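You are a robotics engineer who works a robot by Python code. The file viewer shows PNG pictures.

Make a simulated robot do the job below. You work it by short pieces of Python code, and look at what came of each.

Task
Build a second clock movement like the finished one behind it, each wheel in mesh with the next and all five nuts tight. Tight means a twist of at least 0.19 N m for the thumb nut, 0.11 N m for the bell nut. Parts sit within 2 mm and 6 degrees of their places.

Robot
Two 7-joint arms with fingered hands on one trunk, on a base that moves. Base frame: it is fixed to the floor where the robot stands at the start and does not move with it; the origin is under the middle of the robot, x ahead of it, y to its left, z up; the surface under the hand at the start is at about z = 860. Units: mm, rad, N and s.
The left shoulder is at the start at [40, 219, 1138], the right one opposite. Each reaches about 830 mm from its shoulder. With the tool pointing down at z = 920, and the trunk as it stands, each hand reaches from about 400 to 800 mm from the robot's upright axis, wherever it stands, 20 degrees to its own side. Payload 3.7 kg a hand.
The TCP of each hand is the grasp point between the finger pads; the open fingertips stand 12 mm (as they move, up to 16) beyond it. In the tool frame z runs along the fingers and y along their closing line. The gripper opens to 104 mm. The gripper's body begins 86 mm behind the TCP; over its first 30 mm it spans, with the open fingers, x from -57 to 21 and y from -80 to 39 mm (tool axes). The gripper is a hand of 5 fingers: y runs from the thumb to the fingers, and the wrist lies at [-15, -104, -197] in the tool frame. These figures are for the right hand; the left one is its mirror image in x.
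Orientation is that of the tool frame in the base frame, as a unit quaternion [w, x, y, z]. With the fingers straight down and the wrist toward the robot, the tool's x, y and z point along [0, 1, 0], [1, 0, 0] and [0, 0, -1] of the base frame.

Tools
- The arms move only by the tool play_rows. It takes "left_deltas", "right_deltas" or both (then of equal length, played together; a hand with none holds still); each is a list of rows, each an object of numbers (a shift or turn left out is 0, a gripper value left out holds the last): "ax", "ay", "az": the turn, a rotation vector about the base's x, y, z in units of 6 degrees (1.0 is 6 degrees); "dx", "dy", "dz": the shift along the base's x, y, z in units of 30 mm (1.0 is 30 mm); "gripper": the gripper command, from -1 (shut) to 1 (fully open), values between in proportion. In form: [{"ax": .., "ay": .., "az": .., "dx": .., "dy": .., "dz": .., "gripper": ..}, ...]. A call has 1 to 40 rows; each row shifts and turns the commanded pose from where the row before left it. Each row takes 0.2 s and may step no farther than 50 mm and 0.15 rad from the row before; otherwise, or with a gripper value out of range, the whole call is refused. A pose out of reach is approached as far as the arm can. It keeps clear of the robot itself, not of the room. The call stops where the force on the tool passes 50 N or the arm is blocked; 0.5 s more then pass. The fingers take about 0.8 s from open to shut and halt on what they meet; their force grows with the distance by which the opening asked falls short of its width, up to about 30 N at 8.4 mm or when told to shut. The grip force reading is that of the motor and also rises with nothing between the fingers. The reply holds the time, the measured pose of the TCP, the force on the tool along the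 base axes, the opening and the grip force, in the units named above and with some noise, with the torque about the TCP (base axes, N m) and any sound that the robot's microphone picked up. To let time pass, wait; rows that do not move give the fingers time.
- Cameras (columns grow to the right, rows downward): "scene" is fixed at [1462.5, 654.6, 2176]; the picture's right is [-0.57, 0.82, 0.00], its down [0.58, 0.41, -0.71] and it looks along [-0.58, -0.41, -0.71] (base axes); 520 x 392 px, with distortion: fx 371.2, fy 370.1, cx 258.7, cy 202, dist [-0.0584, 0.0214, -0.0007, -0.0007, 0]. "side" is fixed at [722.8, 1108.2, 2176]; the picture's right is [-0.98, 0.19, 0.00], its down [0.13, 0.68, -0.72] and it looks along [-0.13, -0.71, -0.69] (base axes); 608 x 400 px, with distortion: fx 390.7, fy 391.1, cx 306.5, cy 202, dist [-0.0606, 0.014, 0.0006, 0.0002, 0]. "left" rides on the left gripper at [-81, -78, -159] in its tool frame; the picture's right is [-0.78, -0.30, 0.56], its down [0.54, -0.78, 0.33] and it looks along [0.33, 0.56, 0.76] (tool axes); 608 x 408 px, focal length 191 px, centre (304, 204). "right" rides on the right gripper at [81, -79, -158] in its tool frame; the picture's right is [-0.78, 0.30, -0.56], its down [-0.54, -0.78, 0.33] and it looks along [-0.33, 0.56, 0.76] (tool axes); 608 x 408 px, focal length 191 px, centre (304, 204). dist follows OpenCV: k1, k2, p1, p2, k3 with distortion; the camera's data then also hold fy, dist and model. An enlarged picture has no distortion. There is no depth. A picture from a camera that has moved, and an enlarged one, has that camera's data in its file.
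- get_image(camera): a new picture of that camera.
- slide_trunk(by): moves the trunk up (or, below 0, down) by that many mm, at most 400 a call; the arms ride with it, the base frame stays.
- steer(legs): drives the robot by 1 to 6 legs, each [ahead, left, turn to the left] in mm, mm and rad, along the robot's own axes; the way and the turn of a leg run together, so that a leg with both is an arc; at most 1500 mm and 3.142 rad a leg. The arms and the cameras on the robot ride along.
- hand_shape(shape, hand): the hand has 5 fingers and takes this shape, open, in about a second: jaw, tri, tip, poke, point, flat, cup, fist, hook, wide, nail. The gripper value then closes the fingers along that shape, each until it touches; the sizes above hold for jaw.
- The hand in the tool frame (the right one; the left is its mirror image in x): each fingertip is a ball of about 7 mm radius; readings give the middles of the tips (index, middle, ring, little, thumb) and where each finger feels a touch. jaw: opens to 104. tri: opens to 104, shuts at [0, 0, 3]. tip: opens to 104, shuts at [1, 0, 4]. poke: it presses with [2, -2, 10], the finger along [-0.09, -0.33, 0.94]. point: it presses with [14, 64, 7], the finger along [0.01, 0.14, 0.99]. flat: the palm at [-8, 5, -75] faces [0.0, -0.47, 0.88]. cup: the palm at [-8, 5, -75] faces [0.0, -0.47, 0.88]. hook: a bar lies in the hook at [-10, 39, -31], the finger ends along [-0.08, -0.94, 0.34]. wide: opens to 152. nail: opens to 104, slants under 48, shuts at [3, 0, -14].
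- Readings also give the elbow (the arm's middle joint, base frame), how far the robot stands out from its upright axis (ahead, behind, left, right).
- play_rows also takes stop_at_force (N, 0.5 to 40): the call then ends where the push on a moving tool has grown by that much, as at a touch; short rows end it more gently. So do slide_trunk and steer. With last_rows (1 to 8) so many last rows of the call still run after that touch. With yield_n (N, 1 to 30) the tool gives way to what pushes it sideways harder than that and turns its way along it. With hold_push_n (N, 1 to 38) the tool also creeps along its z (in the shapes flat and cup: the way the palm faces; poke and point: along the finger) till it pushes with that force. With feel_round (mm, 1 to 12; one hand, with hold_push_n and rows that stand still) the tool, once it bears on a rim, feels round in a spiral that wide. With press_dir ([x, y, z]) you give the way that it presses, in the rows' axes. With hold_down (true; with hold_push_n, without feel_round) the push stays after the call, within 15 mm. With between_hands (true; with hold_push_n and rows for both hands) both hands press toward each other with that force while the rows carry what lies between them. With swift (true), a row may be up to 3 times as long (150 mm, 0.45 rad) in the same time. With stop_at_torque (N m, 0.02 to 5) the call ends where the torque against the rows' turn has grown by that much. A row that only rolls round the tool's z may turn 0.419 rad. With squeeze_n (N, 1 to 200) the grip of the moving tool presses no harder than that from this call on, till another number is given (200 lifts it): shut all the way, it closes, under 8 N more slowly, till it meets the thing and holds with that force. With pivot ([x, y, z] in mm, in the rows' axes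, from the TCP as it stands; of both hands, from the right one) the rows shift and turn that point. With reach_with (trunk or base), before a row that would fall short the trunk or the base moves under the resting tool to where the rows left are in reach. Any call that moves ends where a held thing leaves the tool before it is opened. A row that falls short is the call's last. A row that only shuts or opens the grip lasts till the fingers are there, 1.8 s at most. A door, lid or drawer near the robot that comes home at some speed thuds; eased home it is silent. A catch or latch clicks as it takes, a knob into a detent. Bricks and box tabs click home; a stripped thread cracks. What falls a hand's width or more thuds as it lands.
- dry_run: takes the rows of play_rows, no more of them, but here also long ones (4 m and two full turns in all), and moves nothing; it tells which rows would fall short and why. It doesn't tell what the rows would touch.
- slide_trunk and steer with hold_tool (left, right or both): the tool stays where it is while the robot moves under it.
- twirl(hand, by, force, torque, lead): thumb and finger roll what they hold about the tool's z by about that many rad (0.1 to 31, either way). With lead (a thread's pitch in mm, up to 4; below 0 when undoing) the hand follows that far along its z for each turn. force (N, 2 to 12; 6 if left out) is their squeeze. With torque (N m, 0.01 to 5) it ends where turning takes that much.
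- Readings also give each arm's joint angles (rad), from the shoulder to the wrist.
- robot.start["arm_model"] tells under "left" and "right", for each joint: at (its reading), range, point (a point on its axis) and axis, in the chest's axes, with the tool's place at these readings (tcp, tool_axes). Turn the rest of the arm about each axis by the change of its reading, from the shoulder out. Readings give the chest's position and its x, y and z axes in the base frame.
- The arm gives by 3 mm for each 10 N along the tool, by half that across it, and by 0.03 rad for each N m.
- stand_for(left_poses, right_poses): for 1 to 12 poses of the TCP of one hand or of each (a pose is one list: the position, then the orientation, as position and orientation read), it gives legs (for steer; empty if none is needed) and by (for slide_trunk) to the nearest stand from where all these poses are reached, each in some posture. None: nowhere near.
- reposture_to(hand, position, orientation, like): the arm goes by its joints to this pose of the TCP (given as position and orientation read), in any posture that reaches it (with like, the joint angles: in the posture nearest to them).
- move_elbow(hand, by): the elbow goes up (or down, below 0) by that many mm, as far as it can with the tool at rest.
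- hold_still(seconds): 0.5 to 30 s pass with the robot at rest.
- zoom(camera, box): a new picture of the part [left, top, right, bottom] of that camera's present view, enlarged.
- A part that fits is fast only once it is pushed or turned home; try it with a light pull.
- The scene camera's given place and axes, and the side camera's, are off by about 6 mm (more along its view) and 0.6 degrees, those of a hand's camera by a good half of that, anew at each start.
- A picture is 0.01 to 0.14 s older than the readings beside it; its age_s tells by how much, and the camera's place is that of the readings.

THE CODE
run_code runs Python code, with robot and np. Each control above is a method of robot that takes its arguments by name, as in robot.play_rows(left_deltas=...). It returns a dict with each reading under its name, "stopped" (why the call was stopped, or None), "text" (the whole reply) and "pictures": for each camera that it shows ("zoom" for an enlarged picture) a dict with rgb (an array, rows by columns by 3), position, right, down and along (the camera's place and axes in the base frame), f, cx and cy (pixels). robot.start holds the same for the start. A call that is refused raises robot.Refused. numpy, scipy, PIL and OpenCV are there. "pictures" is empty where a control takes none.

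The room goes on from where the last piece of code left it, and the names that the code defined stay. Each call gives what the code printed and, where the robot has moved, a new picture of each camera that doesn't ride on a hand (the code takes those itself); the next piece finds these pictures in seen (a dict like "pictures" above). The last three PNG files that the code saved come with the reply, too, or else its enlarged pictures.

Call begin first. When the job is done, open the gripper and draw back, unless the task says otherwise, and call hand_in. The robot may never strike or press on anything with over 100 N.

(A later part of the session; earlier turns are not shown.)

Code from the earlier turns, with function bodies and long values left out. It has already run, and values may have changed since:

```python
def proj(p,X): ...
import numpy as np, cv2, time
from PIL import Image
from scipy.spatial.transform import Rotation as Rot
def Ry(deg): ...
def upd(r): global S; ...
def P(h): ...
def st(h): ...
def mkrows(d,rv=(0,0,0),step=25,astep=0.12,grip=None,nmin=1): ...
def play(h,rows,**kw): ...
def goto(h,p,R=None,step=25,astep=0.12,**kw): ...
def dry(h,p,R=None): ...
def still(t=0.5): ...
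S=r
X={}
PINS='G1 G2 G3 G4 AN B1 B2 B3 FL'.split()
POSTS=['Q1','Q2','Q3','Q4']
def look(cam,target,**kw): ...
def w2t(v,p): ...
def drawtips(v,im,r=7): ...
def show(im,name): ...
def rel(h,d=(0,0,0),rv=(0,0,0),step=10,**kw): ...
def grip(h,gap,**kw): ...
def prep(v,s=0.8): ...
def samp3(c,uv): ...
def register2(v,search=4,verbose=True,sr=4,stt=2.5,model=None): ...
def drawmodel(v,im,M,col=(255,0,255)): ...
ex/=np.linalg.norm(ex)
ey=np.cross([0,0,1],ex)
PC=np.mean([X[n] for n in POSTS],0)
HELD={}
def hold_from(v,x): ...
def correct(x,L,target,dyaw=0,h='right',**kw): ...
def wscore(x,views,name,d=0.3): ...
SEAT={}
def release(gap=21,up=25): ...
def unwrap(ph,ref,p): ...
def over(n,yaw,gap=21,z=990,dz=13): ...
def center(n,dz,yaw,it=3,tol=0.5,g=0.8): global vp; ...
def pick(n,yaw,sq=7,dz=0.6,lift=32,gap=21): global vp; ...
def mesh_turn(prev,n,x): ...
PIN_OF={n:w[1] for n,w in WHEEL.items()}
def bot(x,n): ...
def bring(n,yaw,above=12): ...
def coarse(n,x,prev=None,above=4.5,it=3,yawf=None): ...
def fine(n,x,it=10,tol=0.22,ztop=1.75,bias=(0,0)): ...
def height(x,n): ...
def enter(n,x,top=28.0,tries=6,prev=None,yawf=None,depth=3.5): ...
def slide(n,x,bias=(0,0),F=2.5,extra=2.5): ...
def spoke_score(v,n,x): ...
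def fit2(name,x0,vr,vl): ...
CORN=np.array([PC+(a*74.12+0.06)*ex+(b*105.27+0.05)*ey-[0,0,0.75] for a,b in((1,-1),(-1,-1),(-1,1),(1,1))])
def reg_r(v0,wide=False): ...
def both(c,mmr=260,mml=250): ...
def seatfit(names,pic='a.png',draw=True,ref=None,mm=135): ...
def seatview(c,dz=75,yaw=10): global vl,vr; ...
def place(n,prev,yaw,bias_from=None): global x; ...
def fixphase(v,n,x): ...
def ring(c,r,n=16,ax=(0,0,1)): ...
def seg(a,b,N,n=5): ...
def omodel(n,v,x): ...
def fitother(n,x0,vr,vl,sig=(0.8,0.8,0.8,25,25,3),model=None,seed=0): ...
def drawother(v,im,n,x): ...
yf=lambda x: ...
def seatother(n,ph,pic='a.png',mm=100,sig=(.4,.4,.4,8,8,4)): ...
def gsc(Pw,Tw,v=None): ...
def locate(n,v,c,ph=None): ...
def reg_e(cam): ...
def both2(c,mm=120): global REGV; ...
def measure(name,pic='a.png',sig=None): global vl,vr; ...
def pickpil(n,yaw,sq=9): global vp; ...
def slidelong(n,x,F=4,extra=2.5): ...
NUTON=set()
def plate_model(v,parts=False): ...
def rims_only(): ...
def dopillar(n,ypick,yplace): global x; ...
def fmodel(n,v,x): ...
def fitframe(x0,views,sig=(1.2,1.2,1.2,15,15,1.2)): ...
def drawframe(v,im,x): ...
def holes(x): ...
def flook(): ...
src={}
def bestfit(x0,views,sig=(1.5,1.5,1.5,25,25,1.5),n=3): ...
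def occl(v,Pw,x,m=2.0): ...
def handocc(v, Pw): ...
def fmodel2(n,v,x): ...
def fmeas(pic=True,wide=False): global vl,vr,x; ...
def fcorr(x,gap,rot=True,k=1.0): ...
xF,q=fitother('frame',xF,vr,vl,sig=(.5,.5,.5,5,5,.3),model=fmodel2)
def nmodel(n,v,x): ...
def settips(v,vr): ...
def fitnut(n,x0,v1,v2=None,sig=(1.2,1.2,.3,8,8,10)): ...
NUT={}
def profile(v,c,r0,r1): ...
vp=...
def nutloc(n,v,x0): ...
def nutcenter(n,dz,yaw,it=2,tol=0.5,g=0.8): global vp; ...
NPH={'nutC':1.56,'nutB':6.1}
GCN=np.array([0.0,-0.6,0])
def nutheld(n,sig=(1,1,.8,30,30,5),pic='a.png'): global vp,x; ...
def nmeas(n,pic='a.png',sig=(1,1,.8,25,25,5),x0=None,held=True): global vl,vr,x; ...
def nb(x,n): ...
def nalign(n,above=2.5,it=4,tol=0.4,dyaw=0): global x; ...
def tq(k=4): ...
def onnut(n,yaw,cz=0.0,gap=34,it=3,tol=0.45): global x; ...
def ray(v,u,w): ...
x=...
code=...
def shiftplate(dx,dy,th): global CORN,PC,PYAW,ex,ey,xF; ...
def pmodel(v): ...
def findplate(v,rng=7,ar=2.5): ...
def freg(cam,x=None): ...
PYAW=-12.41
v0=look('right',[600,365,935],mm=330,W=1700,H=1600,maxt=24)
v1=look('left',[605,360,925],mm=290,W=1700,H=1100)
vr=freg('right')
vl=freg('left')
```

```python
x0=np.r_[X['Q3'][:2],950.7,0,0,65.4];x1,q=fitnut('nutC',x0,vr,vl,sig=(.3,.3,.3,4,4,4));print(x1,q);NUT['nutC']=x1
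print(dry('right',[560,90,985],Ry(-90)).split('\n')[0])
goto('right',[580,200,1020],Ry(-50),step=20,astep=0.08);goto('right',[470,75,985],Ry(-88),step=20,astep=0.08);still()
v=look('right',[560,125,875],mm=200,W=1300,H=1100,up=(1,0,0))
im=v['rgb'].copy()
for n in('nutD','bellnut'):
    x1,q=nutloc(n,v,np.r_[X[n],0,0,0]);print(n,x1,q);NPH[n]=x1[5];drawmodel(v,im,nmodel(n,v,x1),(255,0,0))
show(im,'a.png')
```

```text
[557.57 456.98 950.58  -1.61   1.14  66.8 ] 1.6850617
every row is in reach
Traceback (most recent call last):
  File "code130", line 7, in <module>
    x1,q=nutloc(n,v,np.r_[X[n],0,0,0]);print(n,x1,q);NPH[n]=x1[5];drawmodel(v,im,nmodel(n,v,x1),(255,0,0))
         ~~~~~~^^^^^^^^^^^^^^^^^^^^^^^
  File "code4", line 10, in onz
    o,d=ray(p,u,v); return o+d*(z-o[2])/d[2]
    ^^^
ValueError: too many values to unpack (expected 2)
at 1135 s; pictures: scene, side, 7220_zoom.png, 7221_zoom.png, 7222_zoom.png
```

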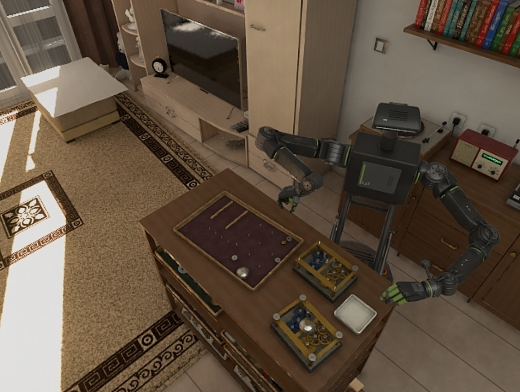

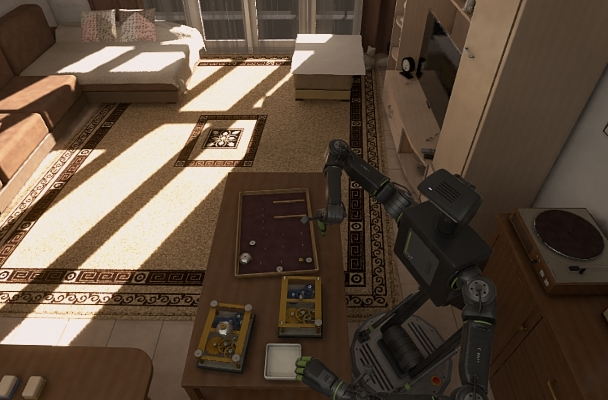

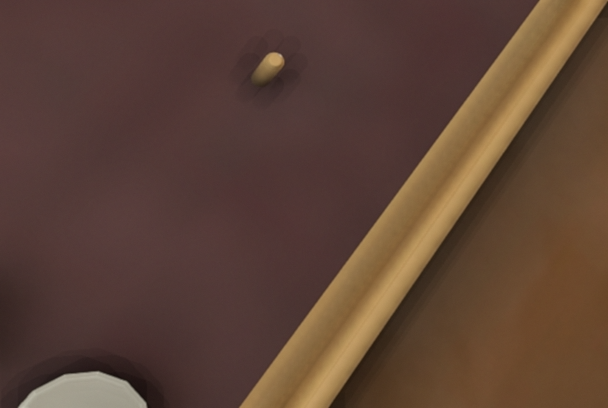

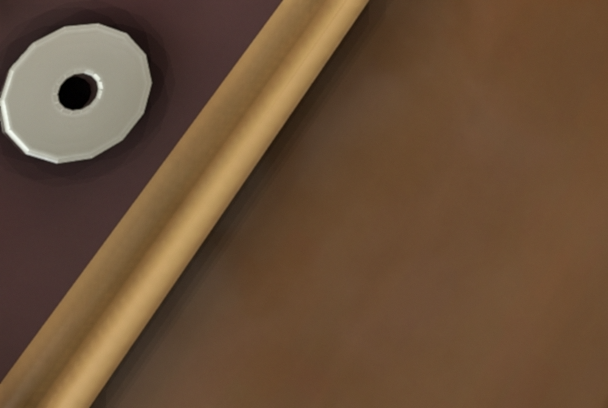

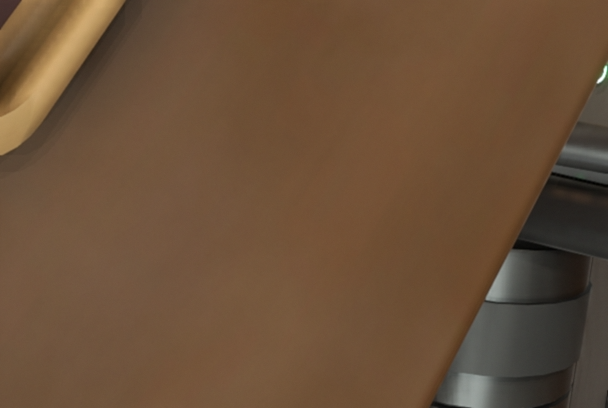

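```python
if 'ray' in src: print(src['ray'][1]);exec(src['ray'][1])
else:
    def ray(v,u,w):
        d=v['along']+v['right']*(u-v['cx'])/v['f']+v['down']*(w-v['cy'])/v['f'];return v['position'],d/np.linalg.norm(d)
im=v['rgb'].copy()
for n in('nutD','bellnut'):
    x1,q=nutloc(n,v,np.r_[X[n],0,0,0]);print(n,x1,q);NPH[n]=x1[5];drawmodel(v,im,nmodel(n,v,x1),(255,0,0))
for gx in range(480,640,20):
    for gy in range(60,200,20): u,w=proj(v,np.array([gx,gy,865.3]));cv2.circle(im,(int(u),int(w)),2,(0,255,255),-1)
u,w=proj(v,np.array([500,160,865.3]));cv2.putText(im,'500,160',(int(u)+4,int(w)),0,.5,(0,255,255))
show(im,'a.png')
```

```text
nutD [531.68 130.72 877.09 -45.07   0.69  -5.86] 0.9999931
bellnut [565.28 122.97 877.38 -81.75  -0.73   8.83] 0.9830869
at 1135 s; pictures: a.png
```

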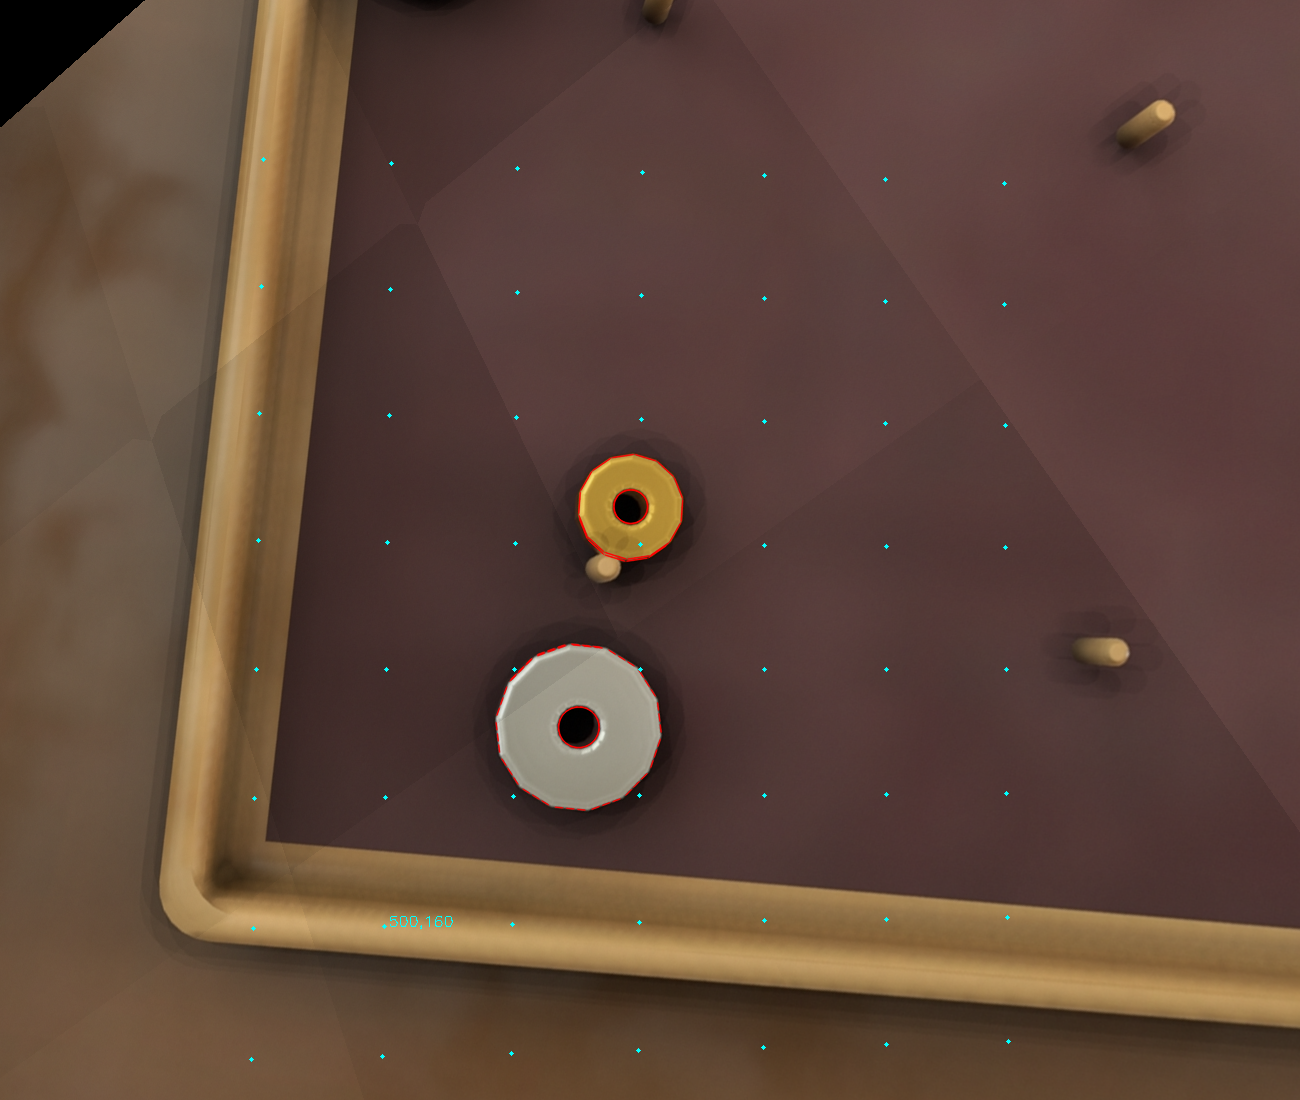

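```python
code='''
def picknut(n,yaw,gap=35,sq=7,z=960):
    global x,vp
    if not over(n,yaw,gap,z=z,dz=12): return None
    if nutcenter(n,16,yaw,1,0.8) is None: return None
    if nutcenter(n,5,yaw,2,0.7) is None: return None
    x=nutcenter(n,1.1,yaw,3,0.5)
    if x is None: return None
    print('  before closing',w2t(vp,x[:3]),S.get('right_touch'),S['right_mean force'])
    im=vp['rgb'].copy();drawtips(vp,im);drawmodel(vp,im,nmodel(n,vp,x),(255,0,0));x[3:5]=0;hold_from(vp,x)
    if np.linalg.norm((HELD['c']-GCN)[:2])>1.2: show(im,'b.png');return None
    grip('right',0,squeeze_n=sq);still(0.8)
    play('right',mkrows([0,0,5],step=1.0)+mkrows([0,0,18],step=2.5),stop_at_force=5);still();x=nutheld(n,pic='b.png')
    show(np.hstack([im,np.array(Image.open('b.png'))]),'b.png');return x
def bringnut(n,yaw,z=1005):
    global x
    pin=X[PIN_OF[n]];p=P('right');goto('right',[p[0],p[1],z],step=12)
    d=dry('right',[pin[0],pin[1],z],Ry(yaw))
    if not d.startswith('every'): print(d.split('\\n')[0]);return False
    goto('right',[pin[0],pin[1],z],Ry(yaw),step=20,astep=0.08);goto('right',[pin[0],pin[1],pin[2]+21],Ry(yaw),step=6,stop_at_force=3);still()
    x=nmeas(n,sig=(1.5,1.5,1,40,40,6));return True
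def putnut(n,depth=10.0):
    global x
    x=nalign(n,2.5);b=nb(x,n)
    play('right',mkrows(np.r_[-b[:2]*.7,-1],step=0.5)+mkrows([0,0,-b[2]-4],step=0.35),stop_at_force=1.5);still();x=nmeas(n)
    if nb(x,n)[2]>-2: return False
    play('right',mkrows([0,0,-depth-nb(x,n)[2]-1.5],step=0.35),stop_at_force=1.5);still();x=nmeas(n);return True
'''
open('lib29.py','a').write(code);exec(code)
n='nutD';X[n][:2]=[531,130.7];PIN_OF[n]='Q1'
x=picknut(n,-83,gap=34)
for yw in(40,30,20,-20,-40,-80): print(yw,dry('right',X['Q1']+[0,0,5],Ry(yw)).split('\n')[0][:120])
```

```text
center [530.42 130.91 877.09  -0.65   0.56  -6.25] sc 0.79 d [ 0.81  0.88 -3.85] rv [ 0.39  5.41 -0.31]
  center [530.25 129.71 877.09 -16.11   0.53  -6.13] sc 0.80 d [-0.26  0.95 -0.69] rv [0.14 7.31 0.87]
  center [530.25 129.71 877.09 -15.23   0.69  -6.11] sc 0.80 d [ -0.26   0.96 -11.69] rv [0.14 7.31 0.87]
  center [529.21 129.05 877.09 -12.92   1.42  -5.95] sc 0.84 d [-1.32 -1.58 -1.62] rv [ 3.01  6.29 -0.06]
  center [530.8  130.88 877.09 -15.87   0.88  -6.26] sc 0.84 d [0.42 0.44 0.77] rv [0.85 7.68 0.75]
  center [530.8  130.88 877.09 -15.5    0.81  -6.29] sc 0.84 d [ 0.42  0.44 -3.13] rv [0.85 7.68 0.75]
  center [529.28 129.96 877.09 -10.64   1.28  -6.27] sc 0.83 d [ 0.09  0.5  -0.06] rv [ 1.09  6.09 -1.17]
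  center [530.44 129.92 877.09  -2.04   0.81  -6.63] sc 0.83 d [0.37 0.03 1.32] rv [1.39 4.82 1.31]
  center [530.5  129.95 877.09  -0.96   0.51  -6.46] sc 0.82 d [0.3  0.27 1.33] rv [1.38 4.92 1.24]
  before closing [ 0.33 -0.83 -0.23] None [-0.05, 0.14, -0.03]
  held [529.63 132.3  899.91 -19.23   0.08  -8.21] sc 0.78 in tool [-0.08 -2.21  1.01] gap 18.9 gf 7.5 [[0.1, 11.5, 4.3], None, None, None, [1.5, -14.0, 2.9]]
40 every row is in reach
30 every row is in reach
20 every row is in reach
-20 every row is in reach
-40 every row is in reach
-80 every row is in reach
at 1152 s; pictures: scene, side, b.png
```

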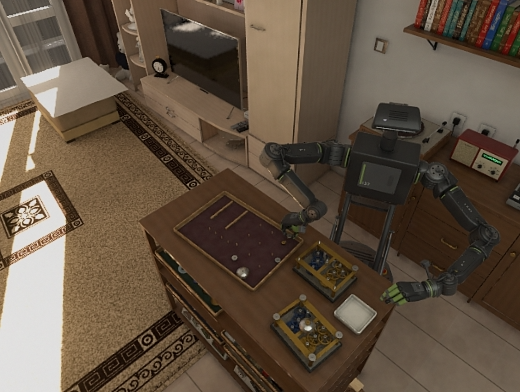

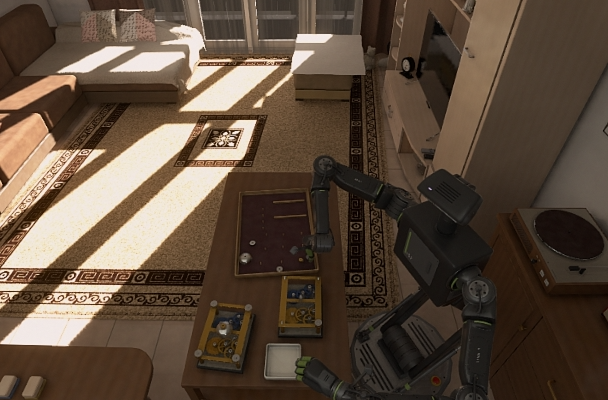

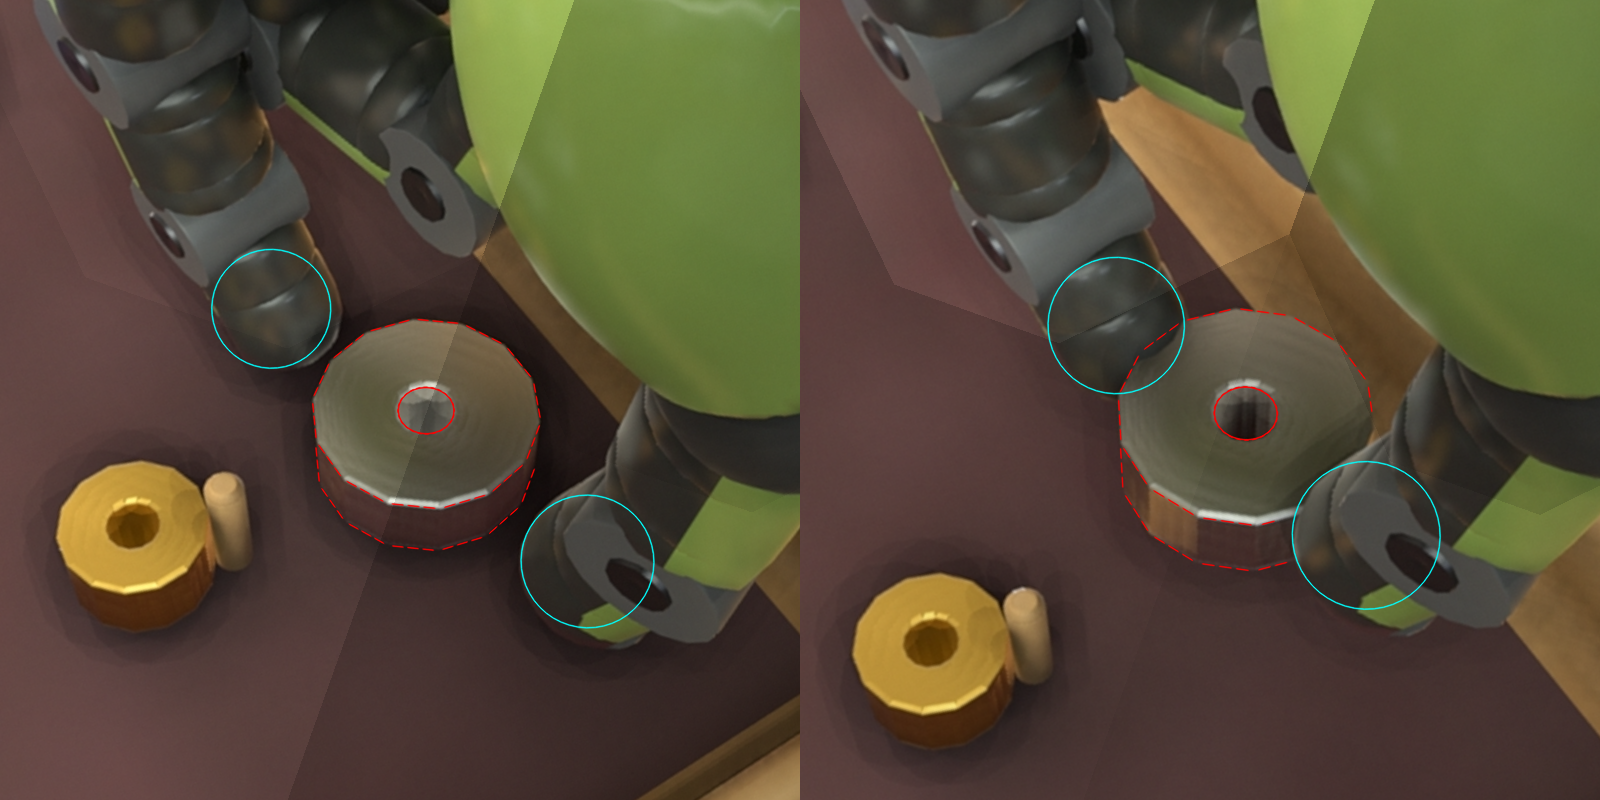

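```python
rel('left',[-70,0,0],step=15)
if bringnut(n,35):
    print(putnut(n));st('right')
```

```text
bottom-pin [-1.05  0.68  9.47] tilt [-13.52  10.36] yaw 109.1 top z 974.27 sc 1.51 in tool [-0.25 -1.9   0.94] F [0.18, 0.01, -0.31] gap 19.7
  bottom-pin [-0.6  -0.71  2.43] tilt [1.73 3.86] yaw 109.3 top z 967.23 sc 1.43 in tool [-0.19 -2.    0.79] F [0.04, 0.09, -0.58] gap 19.7
  bottom-pin [-0.74  0.6   2.36] tilt [15.8  -5.61] yaw 109.7 top z 967.16 sc 1.38 in tool [ 0.28 -2.55  0.74] F [0.13, 0.05, -0.54] gap 20.5
  bottom-pin [0.25 0.21 1.95] tilt [ 2.12 -1.12] yaw 109.6 top z 966.74 sc 1.39 in tool [ 0.28 -2.56  0.73] F [0.24, -0.3, -0.16] gap 20.6
  bottom-pin [ 0.61 -0.08 -3.8 ] tilt [ 24.94 -16.38] yaw 107.2 top z 960.99 sc 1.50 in tool [ 0.16 -2.63  0.75] F [-0.41, 0.06, -0.27] gap 20.8
STOPPED: stopped in row 22 (right hand): the force on the tool changed by as much as was asked; the commanded pose now lies on the row's line, as far along as the tool got
  >> stopped in row 22 (right hand): the force on the tool changed by as much as was asked; the commanded pose now lies on the row's line, as far along as the tool got
  bottom-pin [  0.53  -0.15 -10.72] tilt [ 12.44 -11.02] yaw 106.4 top z 954.07 sc 1.64 in tool [-0.24 -1.75  0.89] F [1.44, -0.42, -1.21] gap 20.8
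True
right p [645.6 249.9 955.4] yaw 34.7 zaxis [0.003, 0.005, -1.0] F [1.44, -0.42, -1.21] T [-0.01, 0.03, 0.01] gap 20.8 gf 6.8 t 1177.9
at 1178 s; pictures: scene, side, a.png
```

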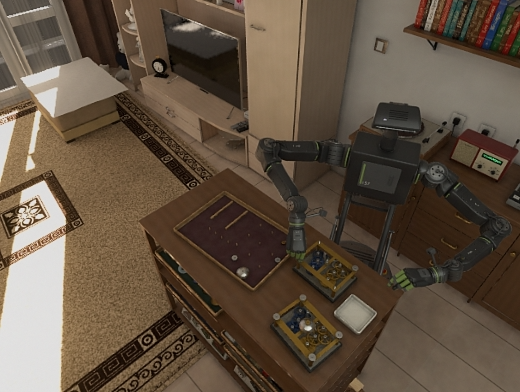

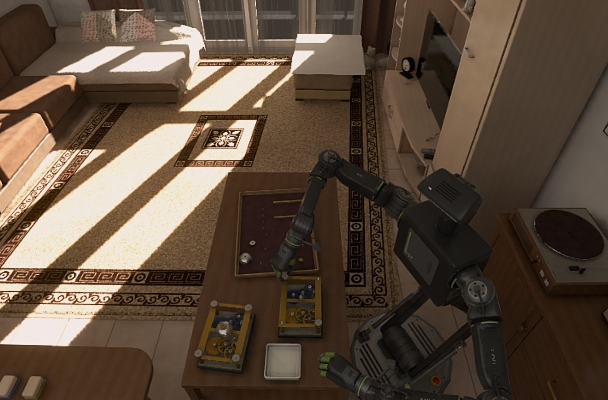

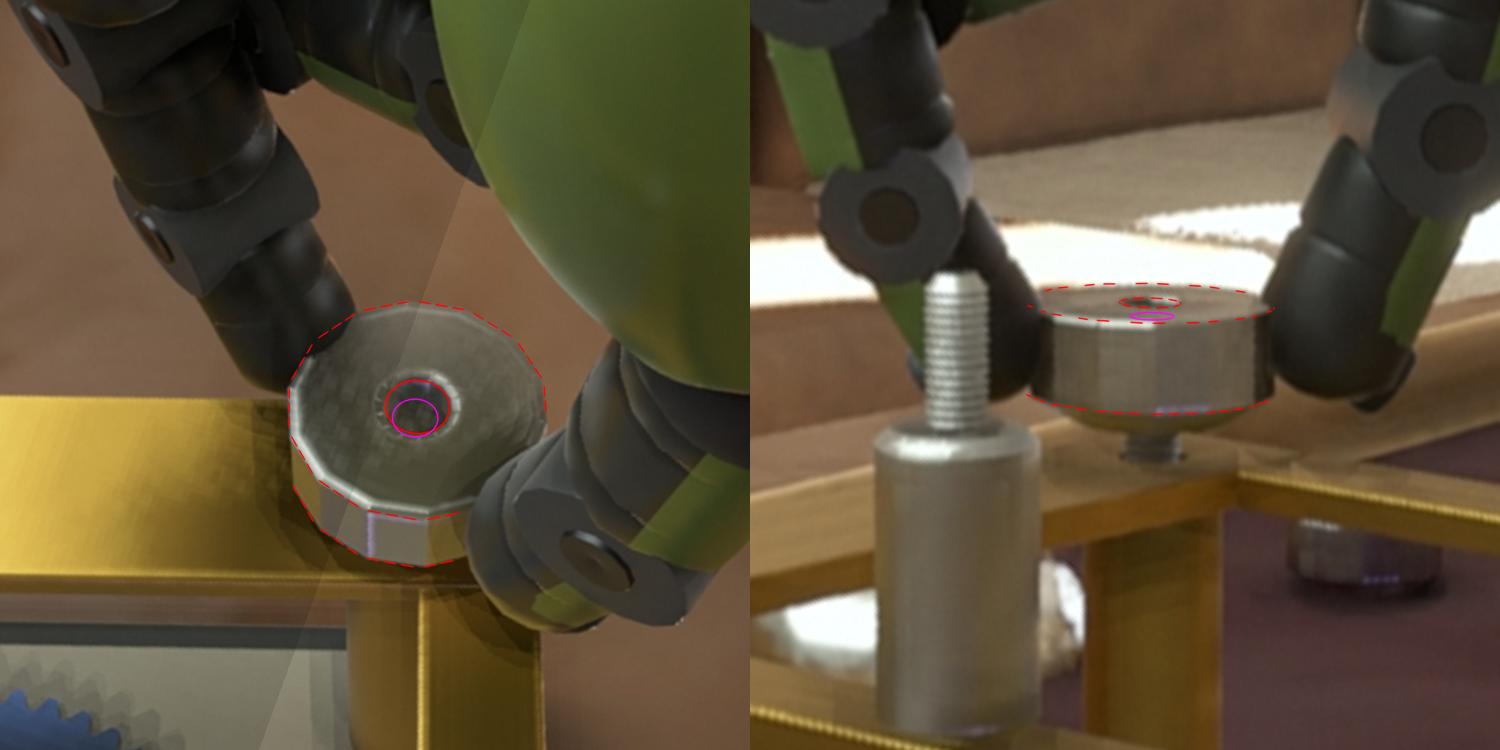

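```python
NUTON.add('Q1')
r=upd(robot.twirl(hand='right',by=12,force=6,torque=0.1,lead=1.25))
still();st('right');x0=x.copy();x0[2]=951.7;x=nmeas(n,x0=x0,sig=(.3,.3,1,6,6,10))
```

```text
>> fingers rolled: 11.973
  >> strokes: 17
right p [644.9 250.  954.2] yaw 34.7 zaxis [0.005, 0.004, -1.0] F [0.06, -0.04, -0.03] T [-0.01, 0.01, 0.0] gap 29.2 gf 0.1 t 1212.5
  bottom-pin [  0.54  -0.22 -13.45] tilt [ 6.53 -6.32] yaw 116.5 top z 951.34 sc 1.59 in tool [-0.4  -1.67  1.9 ] F [0.06, -0.04, -0.03] gap 29.2
at 1212 s; pictures: scene, side, a.png
```

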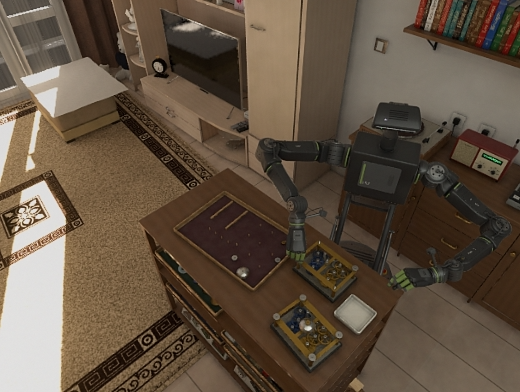

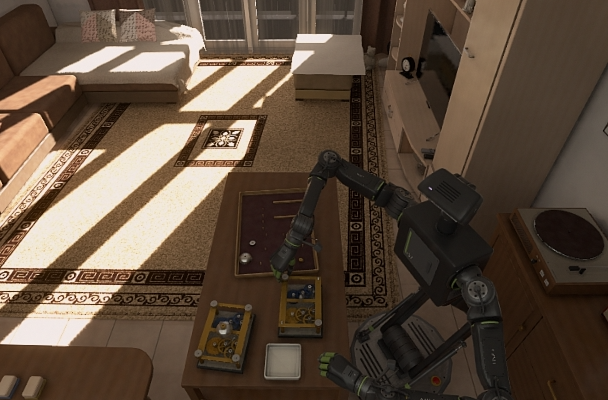

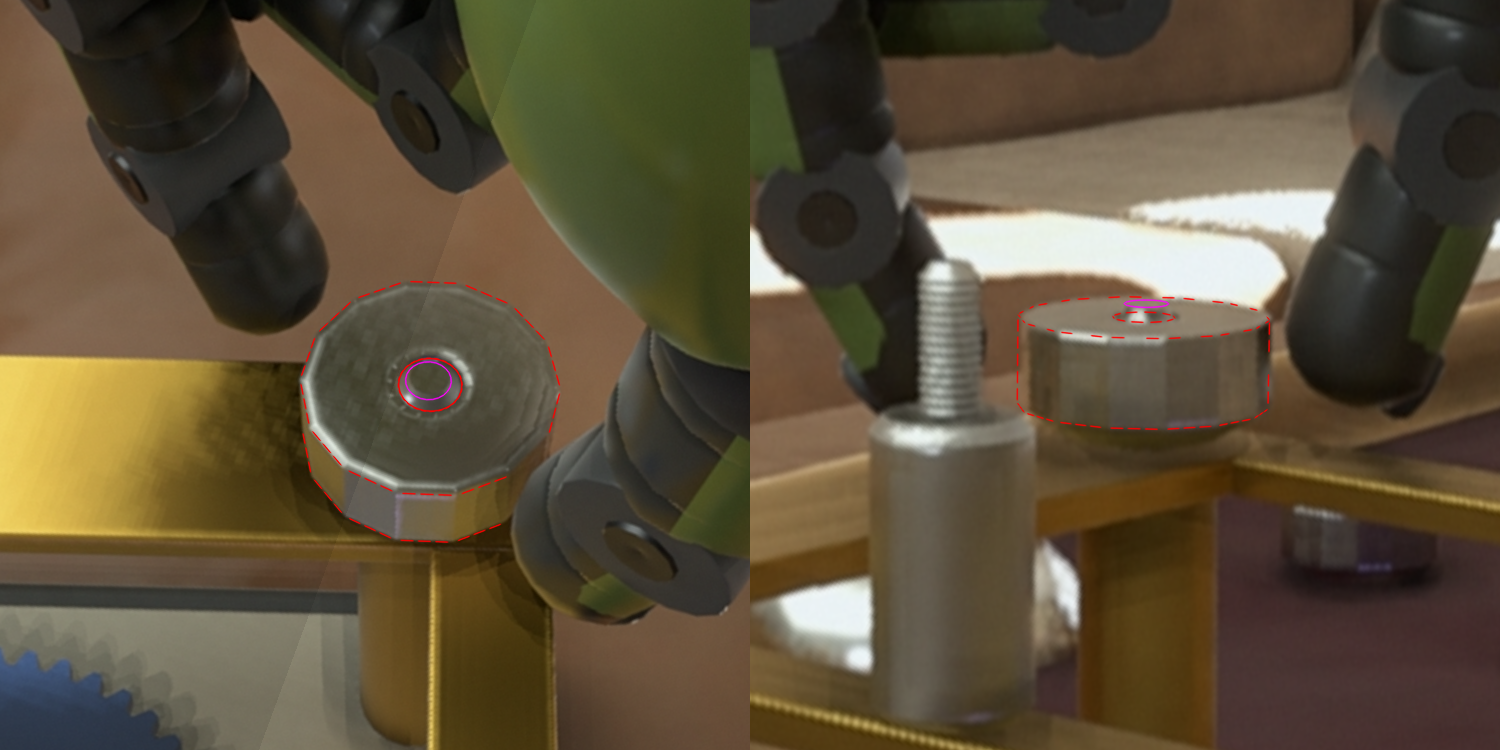

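```python
rel('right',[0.0,-0.3,-0.6],step=.5)
r=upd(robot.twirl(hand='right',by=9,force=6,torque=0.1,lead=0.7))
still();st('right');x0=x.copy();x0[2]=950.7;x=nmeas(n,x0=x0,sig=(.3,.3,.6,6,6,10));NUT[n]=x.copy()
grip('right',35);play('right',mkrows([0,0,12],step=2)+mkrows([0,0,40],step=8),stop_at_force=4);still()
goto('right',[690,60,1000],Ry(-10),step=20,astep=0.08);still()
v=look('right',[715,75,875],mm=260,W=1300,H=1200,up=(1,0,0))
im=v['rgb'].copy()
for k in('nutB','nutA'):
    x1,q=nutloc(k,v,np.r_[X[k],0,0,0]);print(k,x1,q);NPH[k]=x1[5];drawmodel(v,im,nmodel(k,v,x1),(255,0,0))
for gx in range(600,840,20):
    for gy in range(-60,200,20): u,w=proj(v,np.array([gx,gy,865.3]));cv2.circle(im,(int(u),int(w)),2,(0,255,255),-1)
u,w=proj(v,np.array([700,100,865.3]));cv2.putText(im,'700,100',(int(u)+4,int(w)),0,.5,(0,255,255))
show(im,'b.png')
```

```text
STOPPED: the twist at the wrist rose to the torque asked for
  >> fingers rolled: 7.453
  >> strokes: 13
  >> stopped: the twist at the wrist rose to the torque asked for
right p [647.9 250.  950.6] yaw 1.6 zaxis [-0.001, 0.004, -1.0] F [0.03, -0.31, 0.17] T [-0.01, -0.01, 0.02] gap 34.3 gf 0.1 t 1254.8
  bottom-pin [  0.51  -0.33 -14.6 ] tilt [ 1.09 -7.25] yaw 134.6 top z 950.19 sc 1.55 in tool [-0.89 -2.85  1.01] F [0.03, -0.31, 0.17] gap 34.3
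nutB [654.17 154.49 877.38   0.03 -37.92   5.73] 0.9998928
nutA [751.52  -3.71 876.94 -24.25  -0.94   1.28] 0.8263696
at 1262 s; pictures: scene, side, a.png, b.png
```

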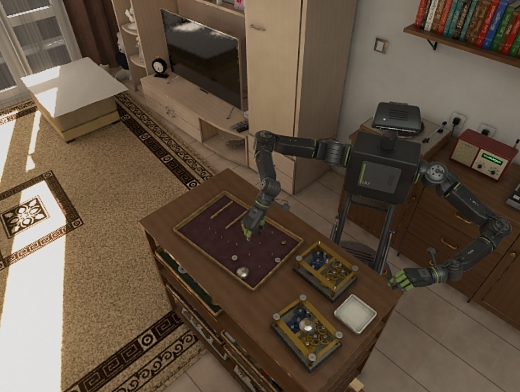

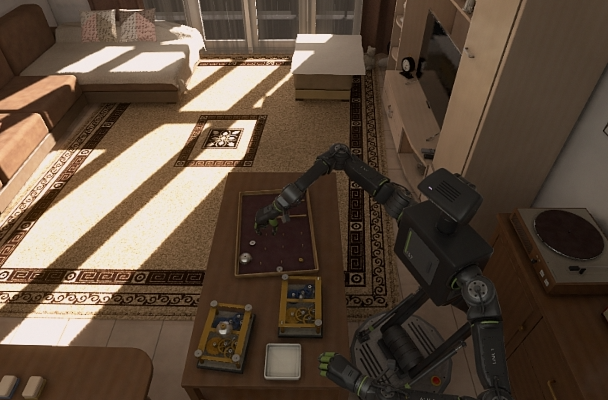

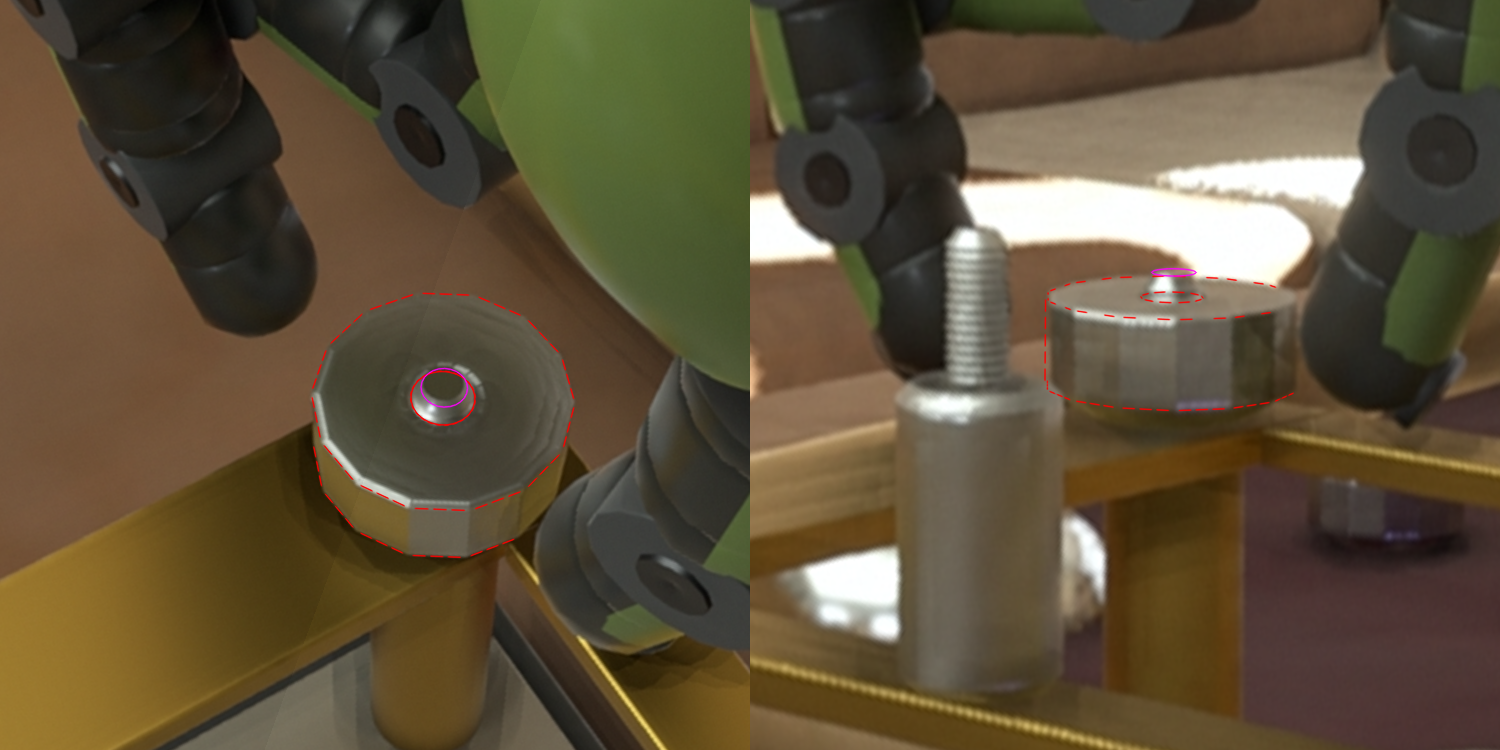

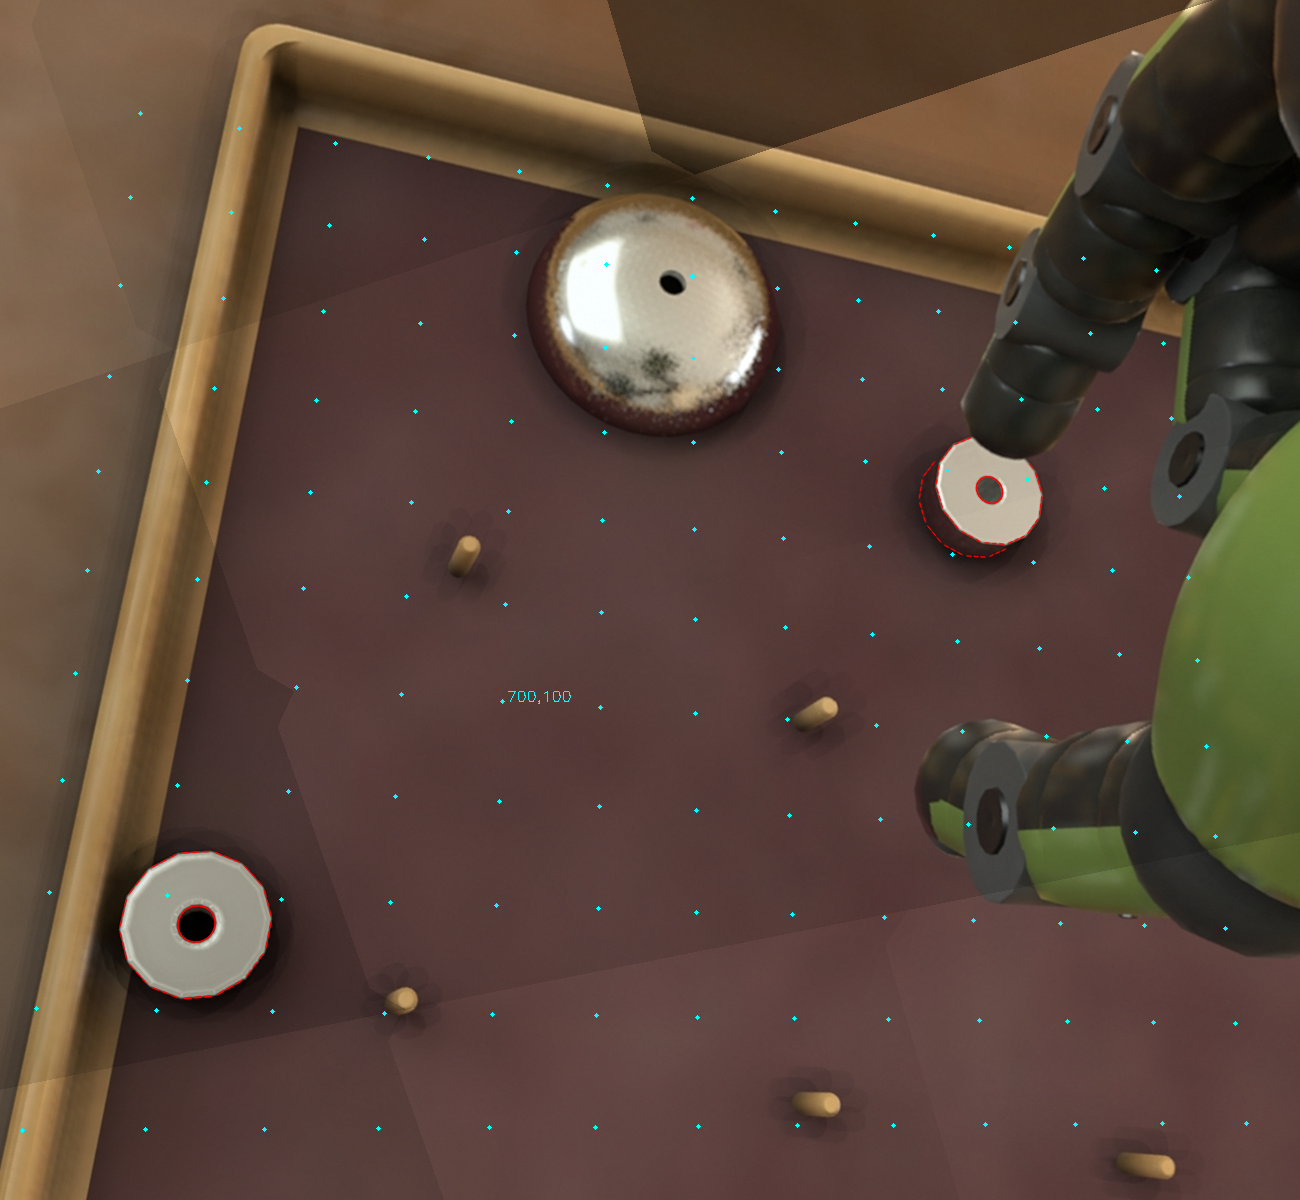

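```python
n='nutB';X[n][:2]=[655,154.5];PIN_OF[n]='Q2'
x=picknut(n,-4,gap=34)
for yw in(50,40,30,20,-20,-40,-80): print(yw,dry('right',X['Q2']+[0,0,5],Ry(yw)).split('\n')[0][:120])
```

```text
center [654.54 154.85 877.38   0.31   0.11   6.25] sc 0.88 d [ 1.82 -2.66 -2.86] rv [ -2.78   1.24 -10.08]
  center [656.28 153.38 877.38  -0.01   0.41   6.26] sc 0.82 d [0.33 1.82 0.09] rv [-0.05  1.46 -3.01]
  center [656.27 153.38 877.38  -0.     0.4    6.31] sc 0.82 d [  0.32   1.82 -10.91] rv [-0.05  1.46 -3.01]
  center [655.12 154.21 877.38  -0.1    0.16   6.01] sc 0.83 d [-0.77  0.08 -0.06] rv [-1.94  0.24  0.12]
  center [655.11 154.26 877.38  -0.08   0.14   5.98] sc 0.83 d [-0.29 -0.28  0.14] rv [-2.    0.28  0.09]
  center [655.1  154.27 877.38  -0.01   0.     6.09] sc 0.82 d [-0.29 -0.28 -3.76] rv [-2.    0.28  0.09]
  center [656.22 154.65 877.38   0.42   0.37   5.79] sc 0.84 d [-0.15 -0.1   0.53] rv [-2.03  1.89 -1.32]
  before closing [-0.11 -0.74  0.57] None [0.06, 0.13, -0.35]
  held [653.99 154.02 899.59  -1.32  -3.84   6.32] sc 0.86 in tool [-1.07 -0.69  1.24] gap 18.8 gf 6.9 [[-0.3, 12.4, 3.9], None, None, None, [-1.0, -12.4, 3.0]]
50 every row is in reach
40 every row is in reach
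30 every row is in reach
20 every row is in reach
-20 every row is in reach
-40 every row is in reach
-80 every row is in reach
at 1278 s; pictures: scene, side, b.png
```

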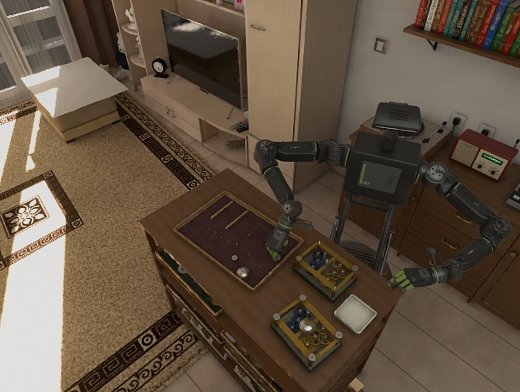

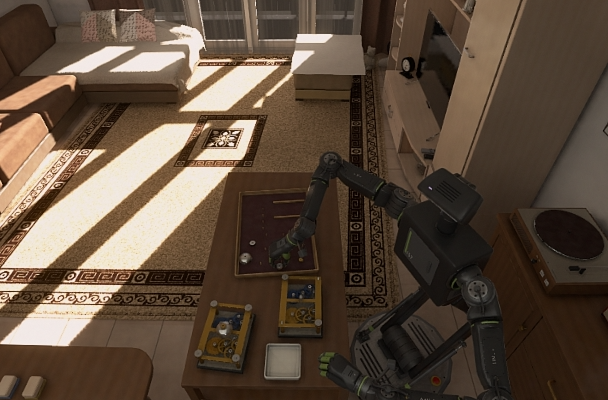

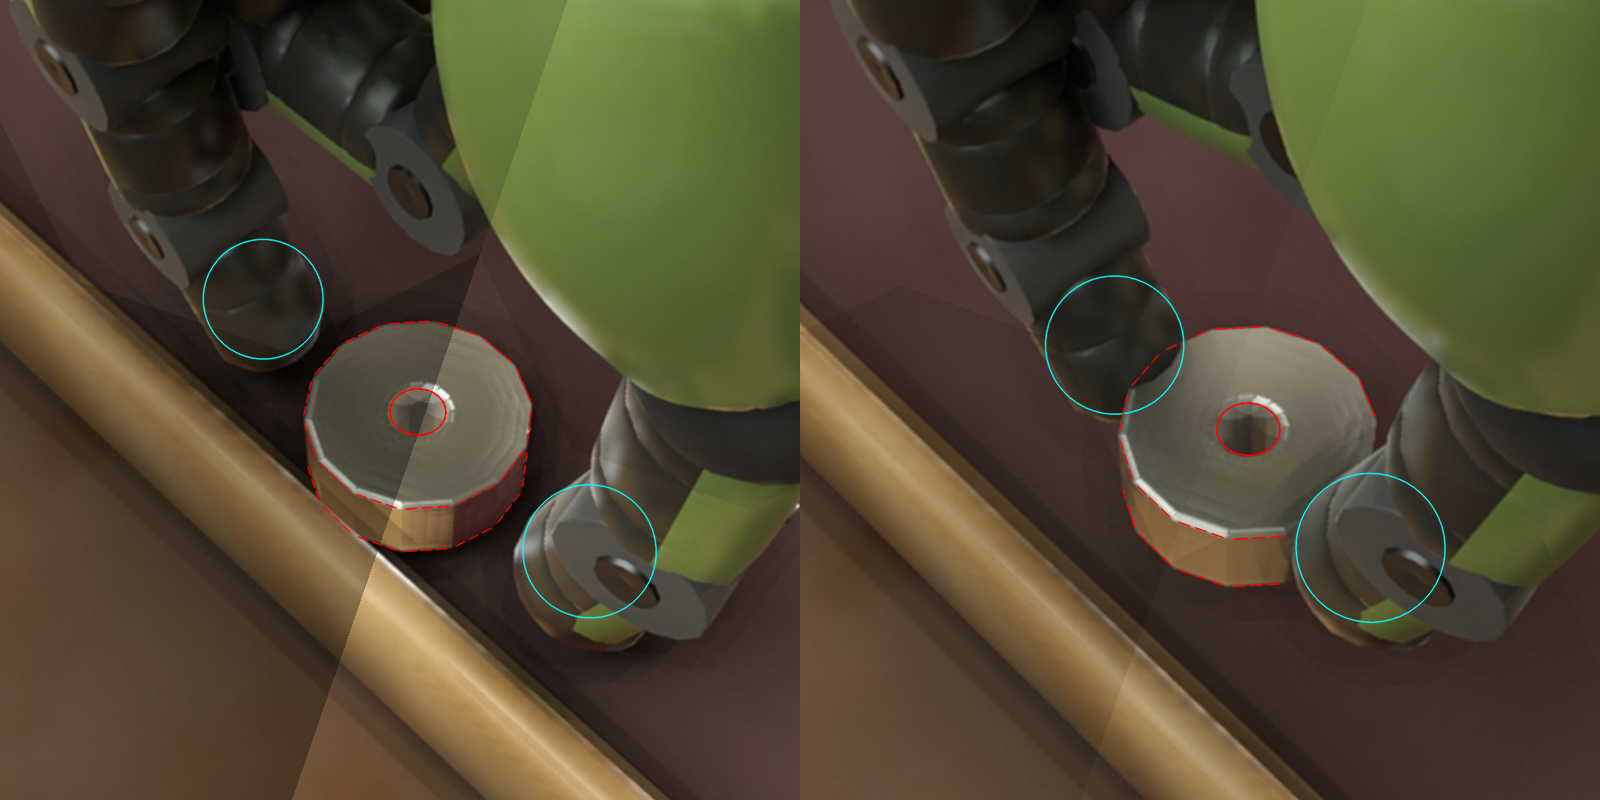

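```python
if bringnut(n,35):
    print(putnut(n));st('right')
```

```text
bottom-pin [-0.36 -0.99 10.41] tilt [-4.27 13.24] yaw 44.3 top z 975.08 sc 1.49 in tool [-0.72 -0.94  0.73] F [-0.03, -0.05, -0.25] gap 18.5
  bottom-pin [-0.96 -0.12  3.27] tilt [11.26 -5.9 ] yaw 44.7 top z 967.94 sc 1.42 in tool [-0.48 -1.27  0.98] F [-0.09, 0.12, -0.57] gap 17.1
  bottom-pin [-0.62 -0.76  1.6 ] tilt [-2.04 -2.91] yaw 44.6 top z 966.28 sc 1.43 in tool [-0.53 -1.31  1.09] F [0.27, 0.05, -0.35] gap 17.1
  bottom-pin [ 0.37 -0.21  2.49] tilt [-2.62 -1.28] yaw 44.6 top z 967.16 sc 1.44 in tool [-0.49 -1.3   1.03] F [0.22, -0.36, -0.54] gap 17.1
  bottom-pin [ 0.45 -0.2   2.43] tilt [-2.33 -0.74] yaw 44.3 top z 967.11 sc 1.44 in tool [-0.51 -1.2   1.06] F [0.1, 0.41, -0.21] gap 17.1
  bottom-pin [-0.73 -0.22 -4.14] tilt [-5.06 -0.41] yaw 46.2 top z 960.53 sc 1.49 in tool [-0.56 -1.52  0.98] F [0.27, -0.27, -0.08] gap 17.1
STOPPED: stopped in row 20 (right hand): the force on the tool changed by as much as was asked; the commanded pose now lies on the row's line, as far along as the tool got
  >> stopped in row 20 (right hand): the force on the tool changed by as much as was asked; the commanded pose now lies on the row's line, as far along as the tool got
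  bottom-pin [-0.01 -0.06 -9.92] tilt [-0.29 -5.24] yaw 45.6 top z 954.75 sc 1.56 in tool [-0.59 -1.13  1.09] F [1.03, 1.09, -0.54] gap 17.0
True
right p [520.4 274.3 954.4] yaw 35.0 zaxis [0.011, -0.006, -1.0] F [1.03, 1.09, -0.54] T [0.02, -0.05, -0.03] gap 17.0 gf 6.8 t 1299.9
at 1300 s; pictures: scene, side, a.png
```

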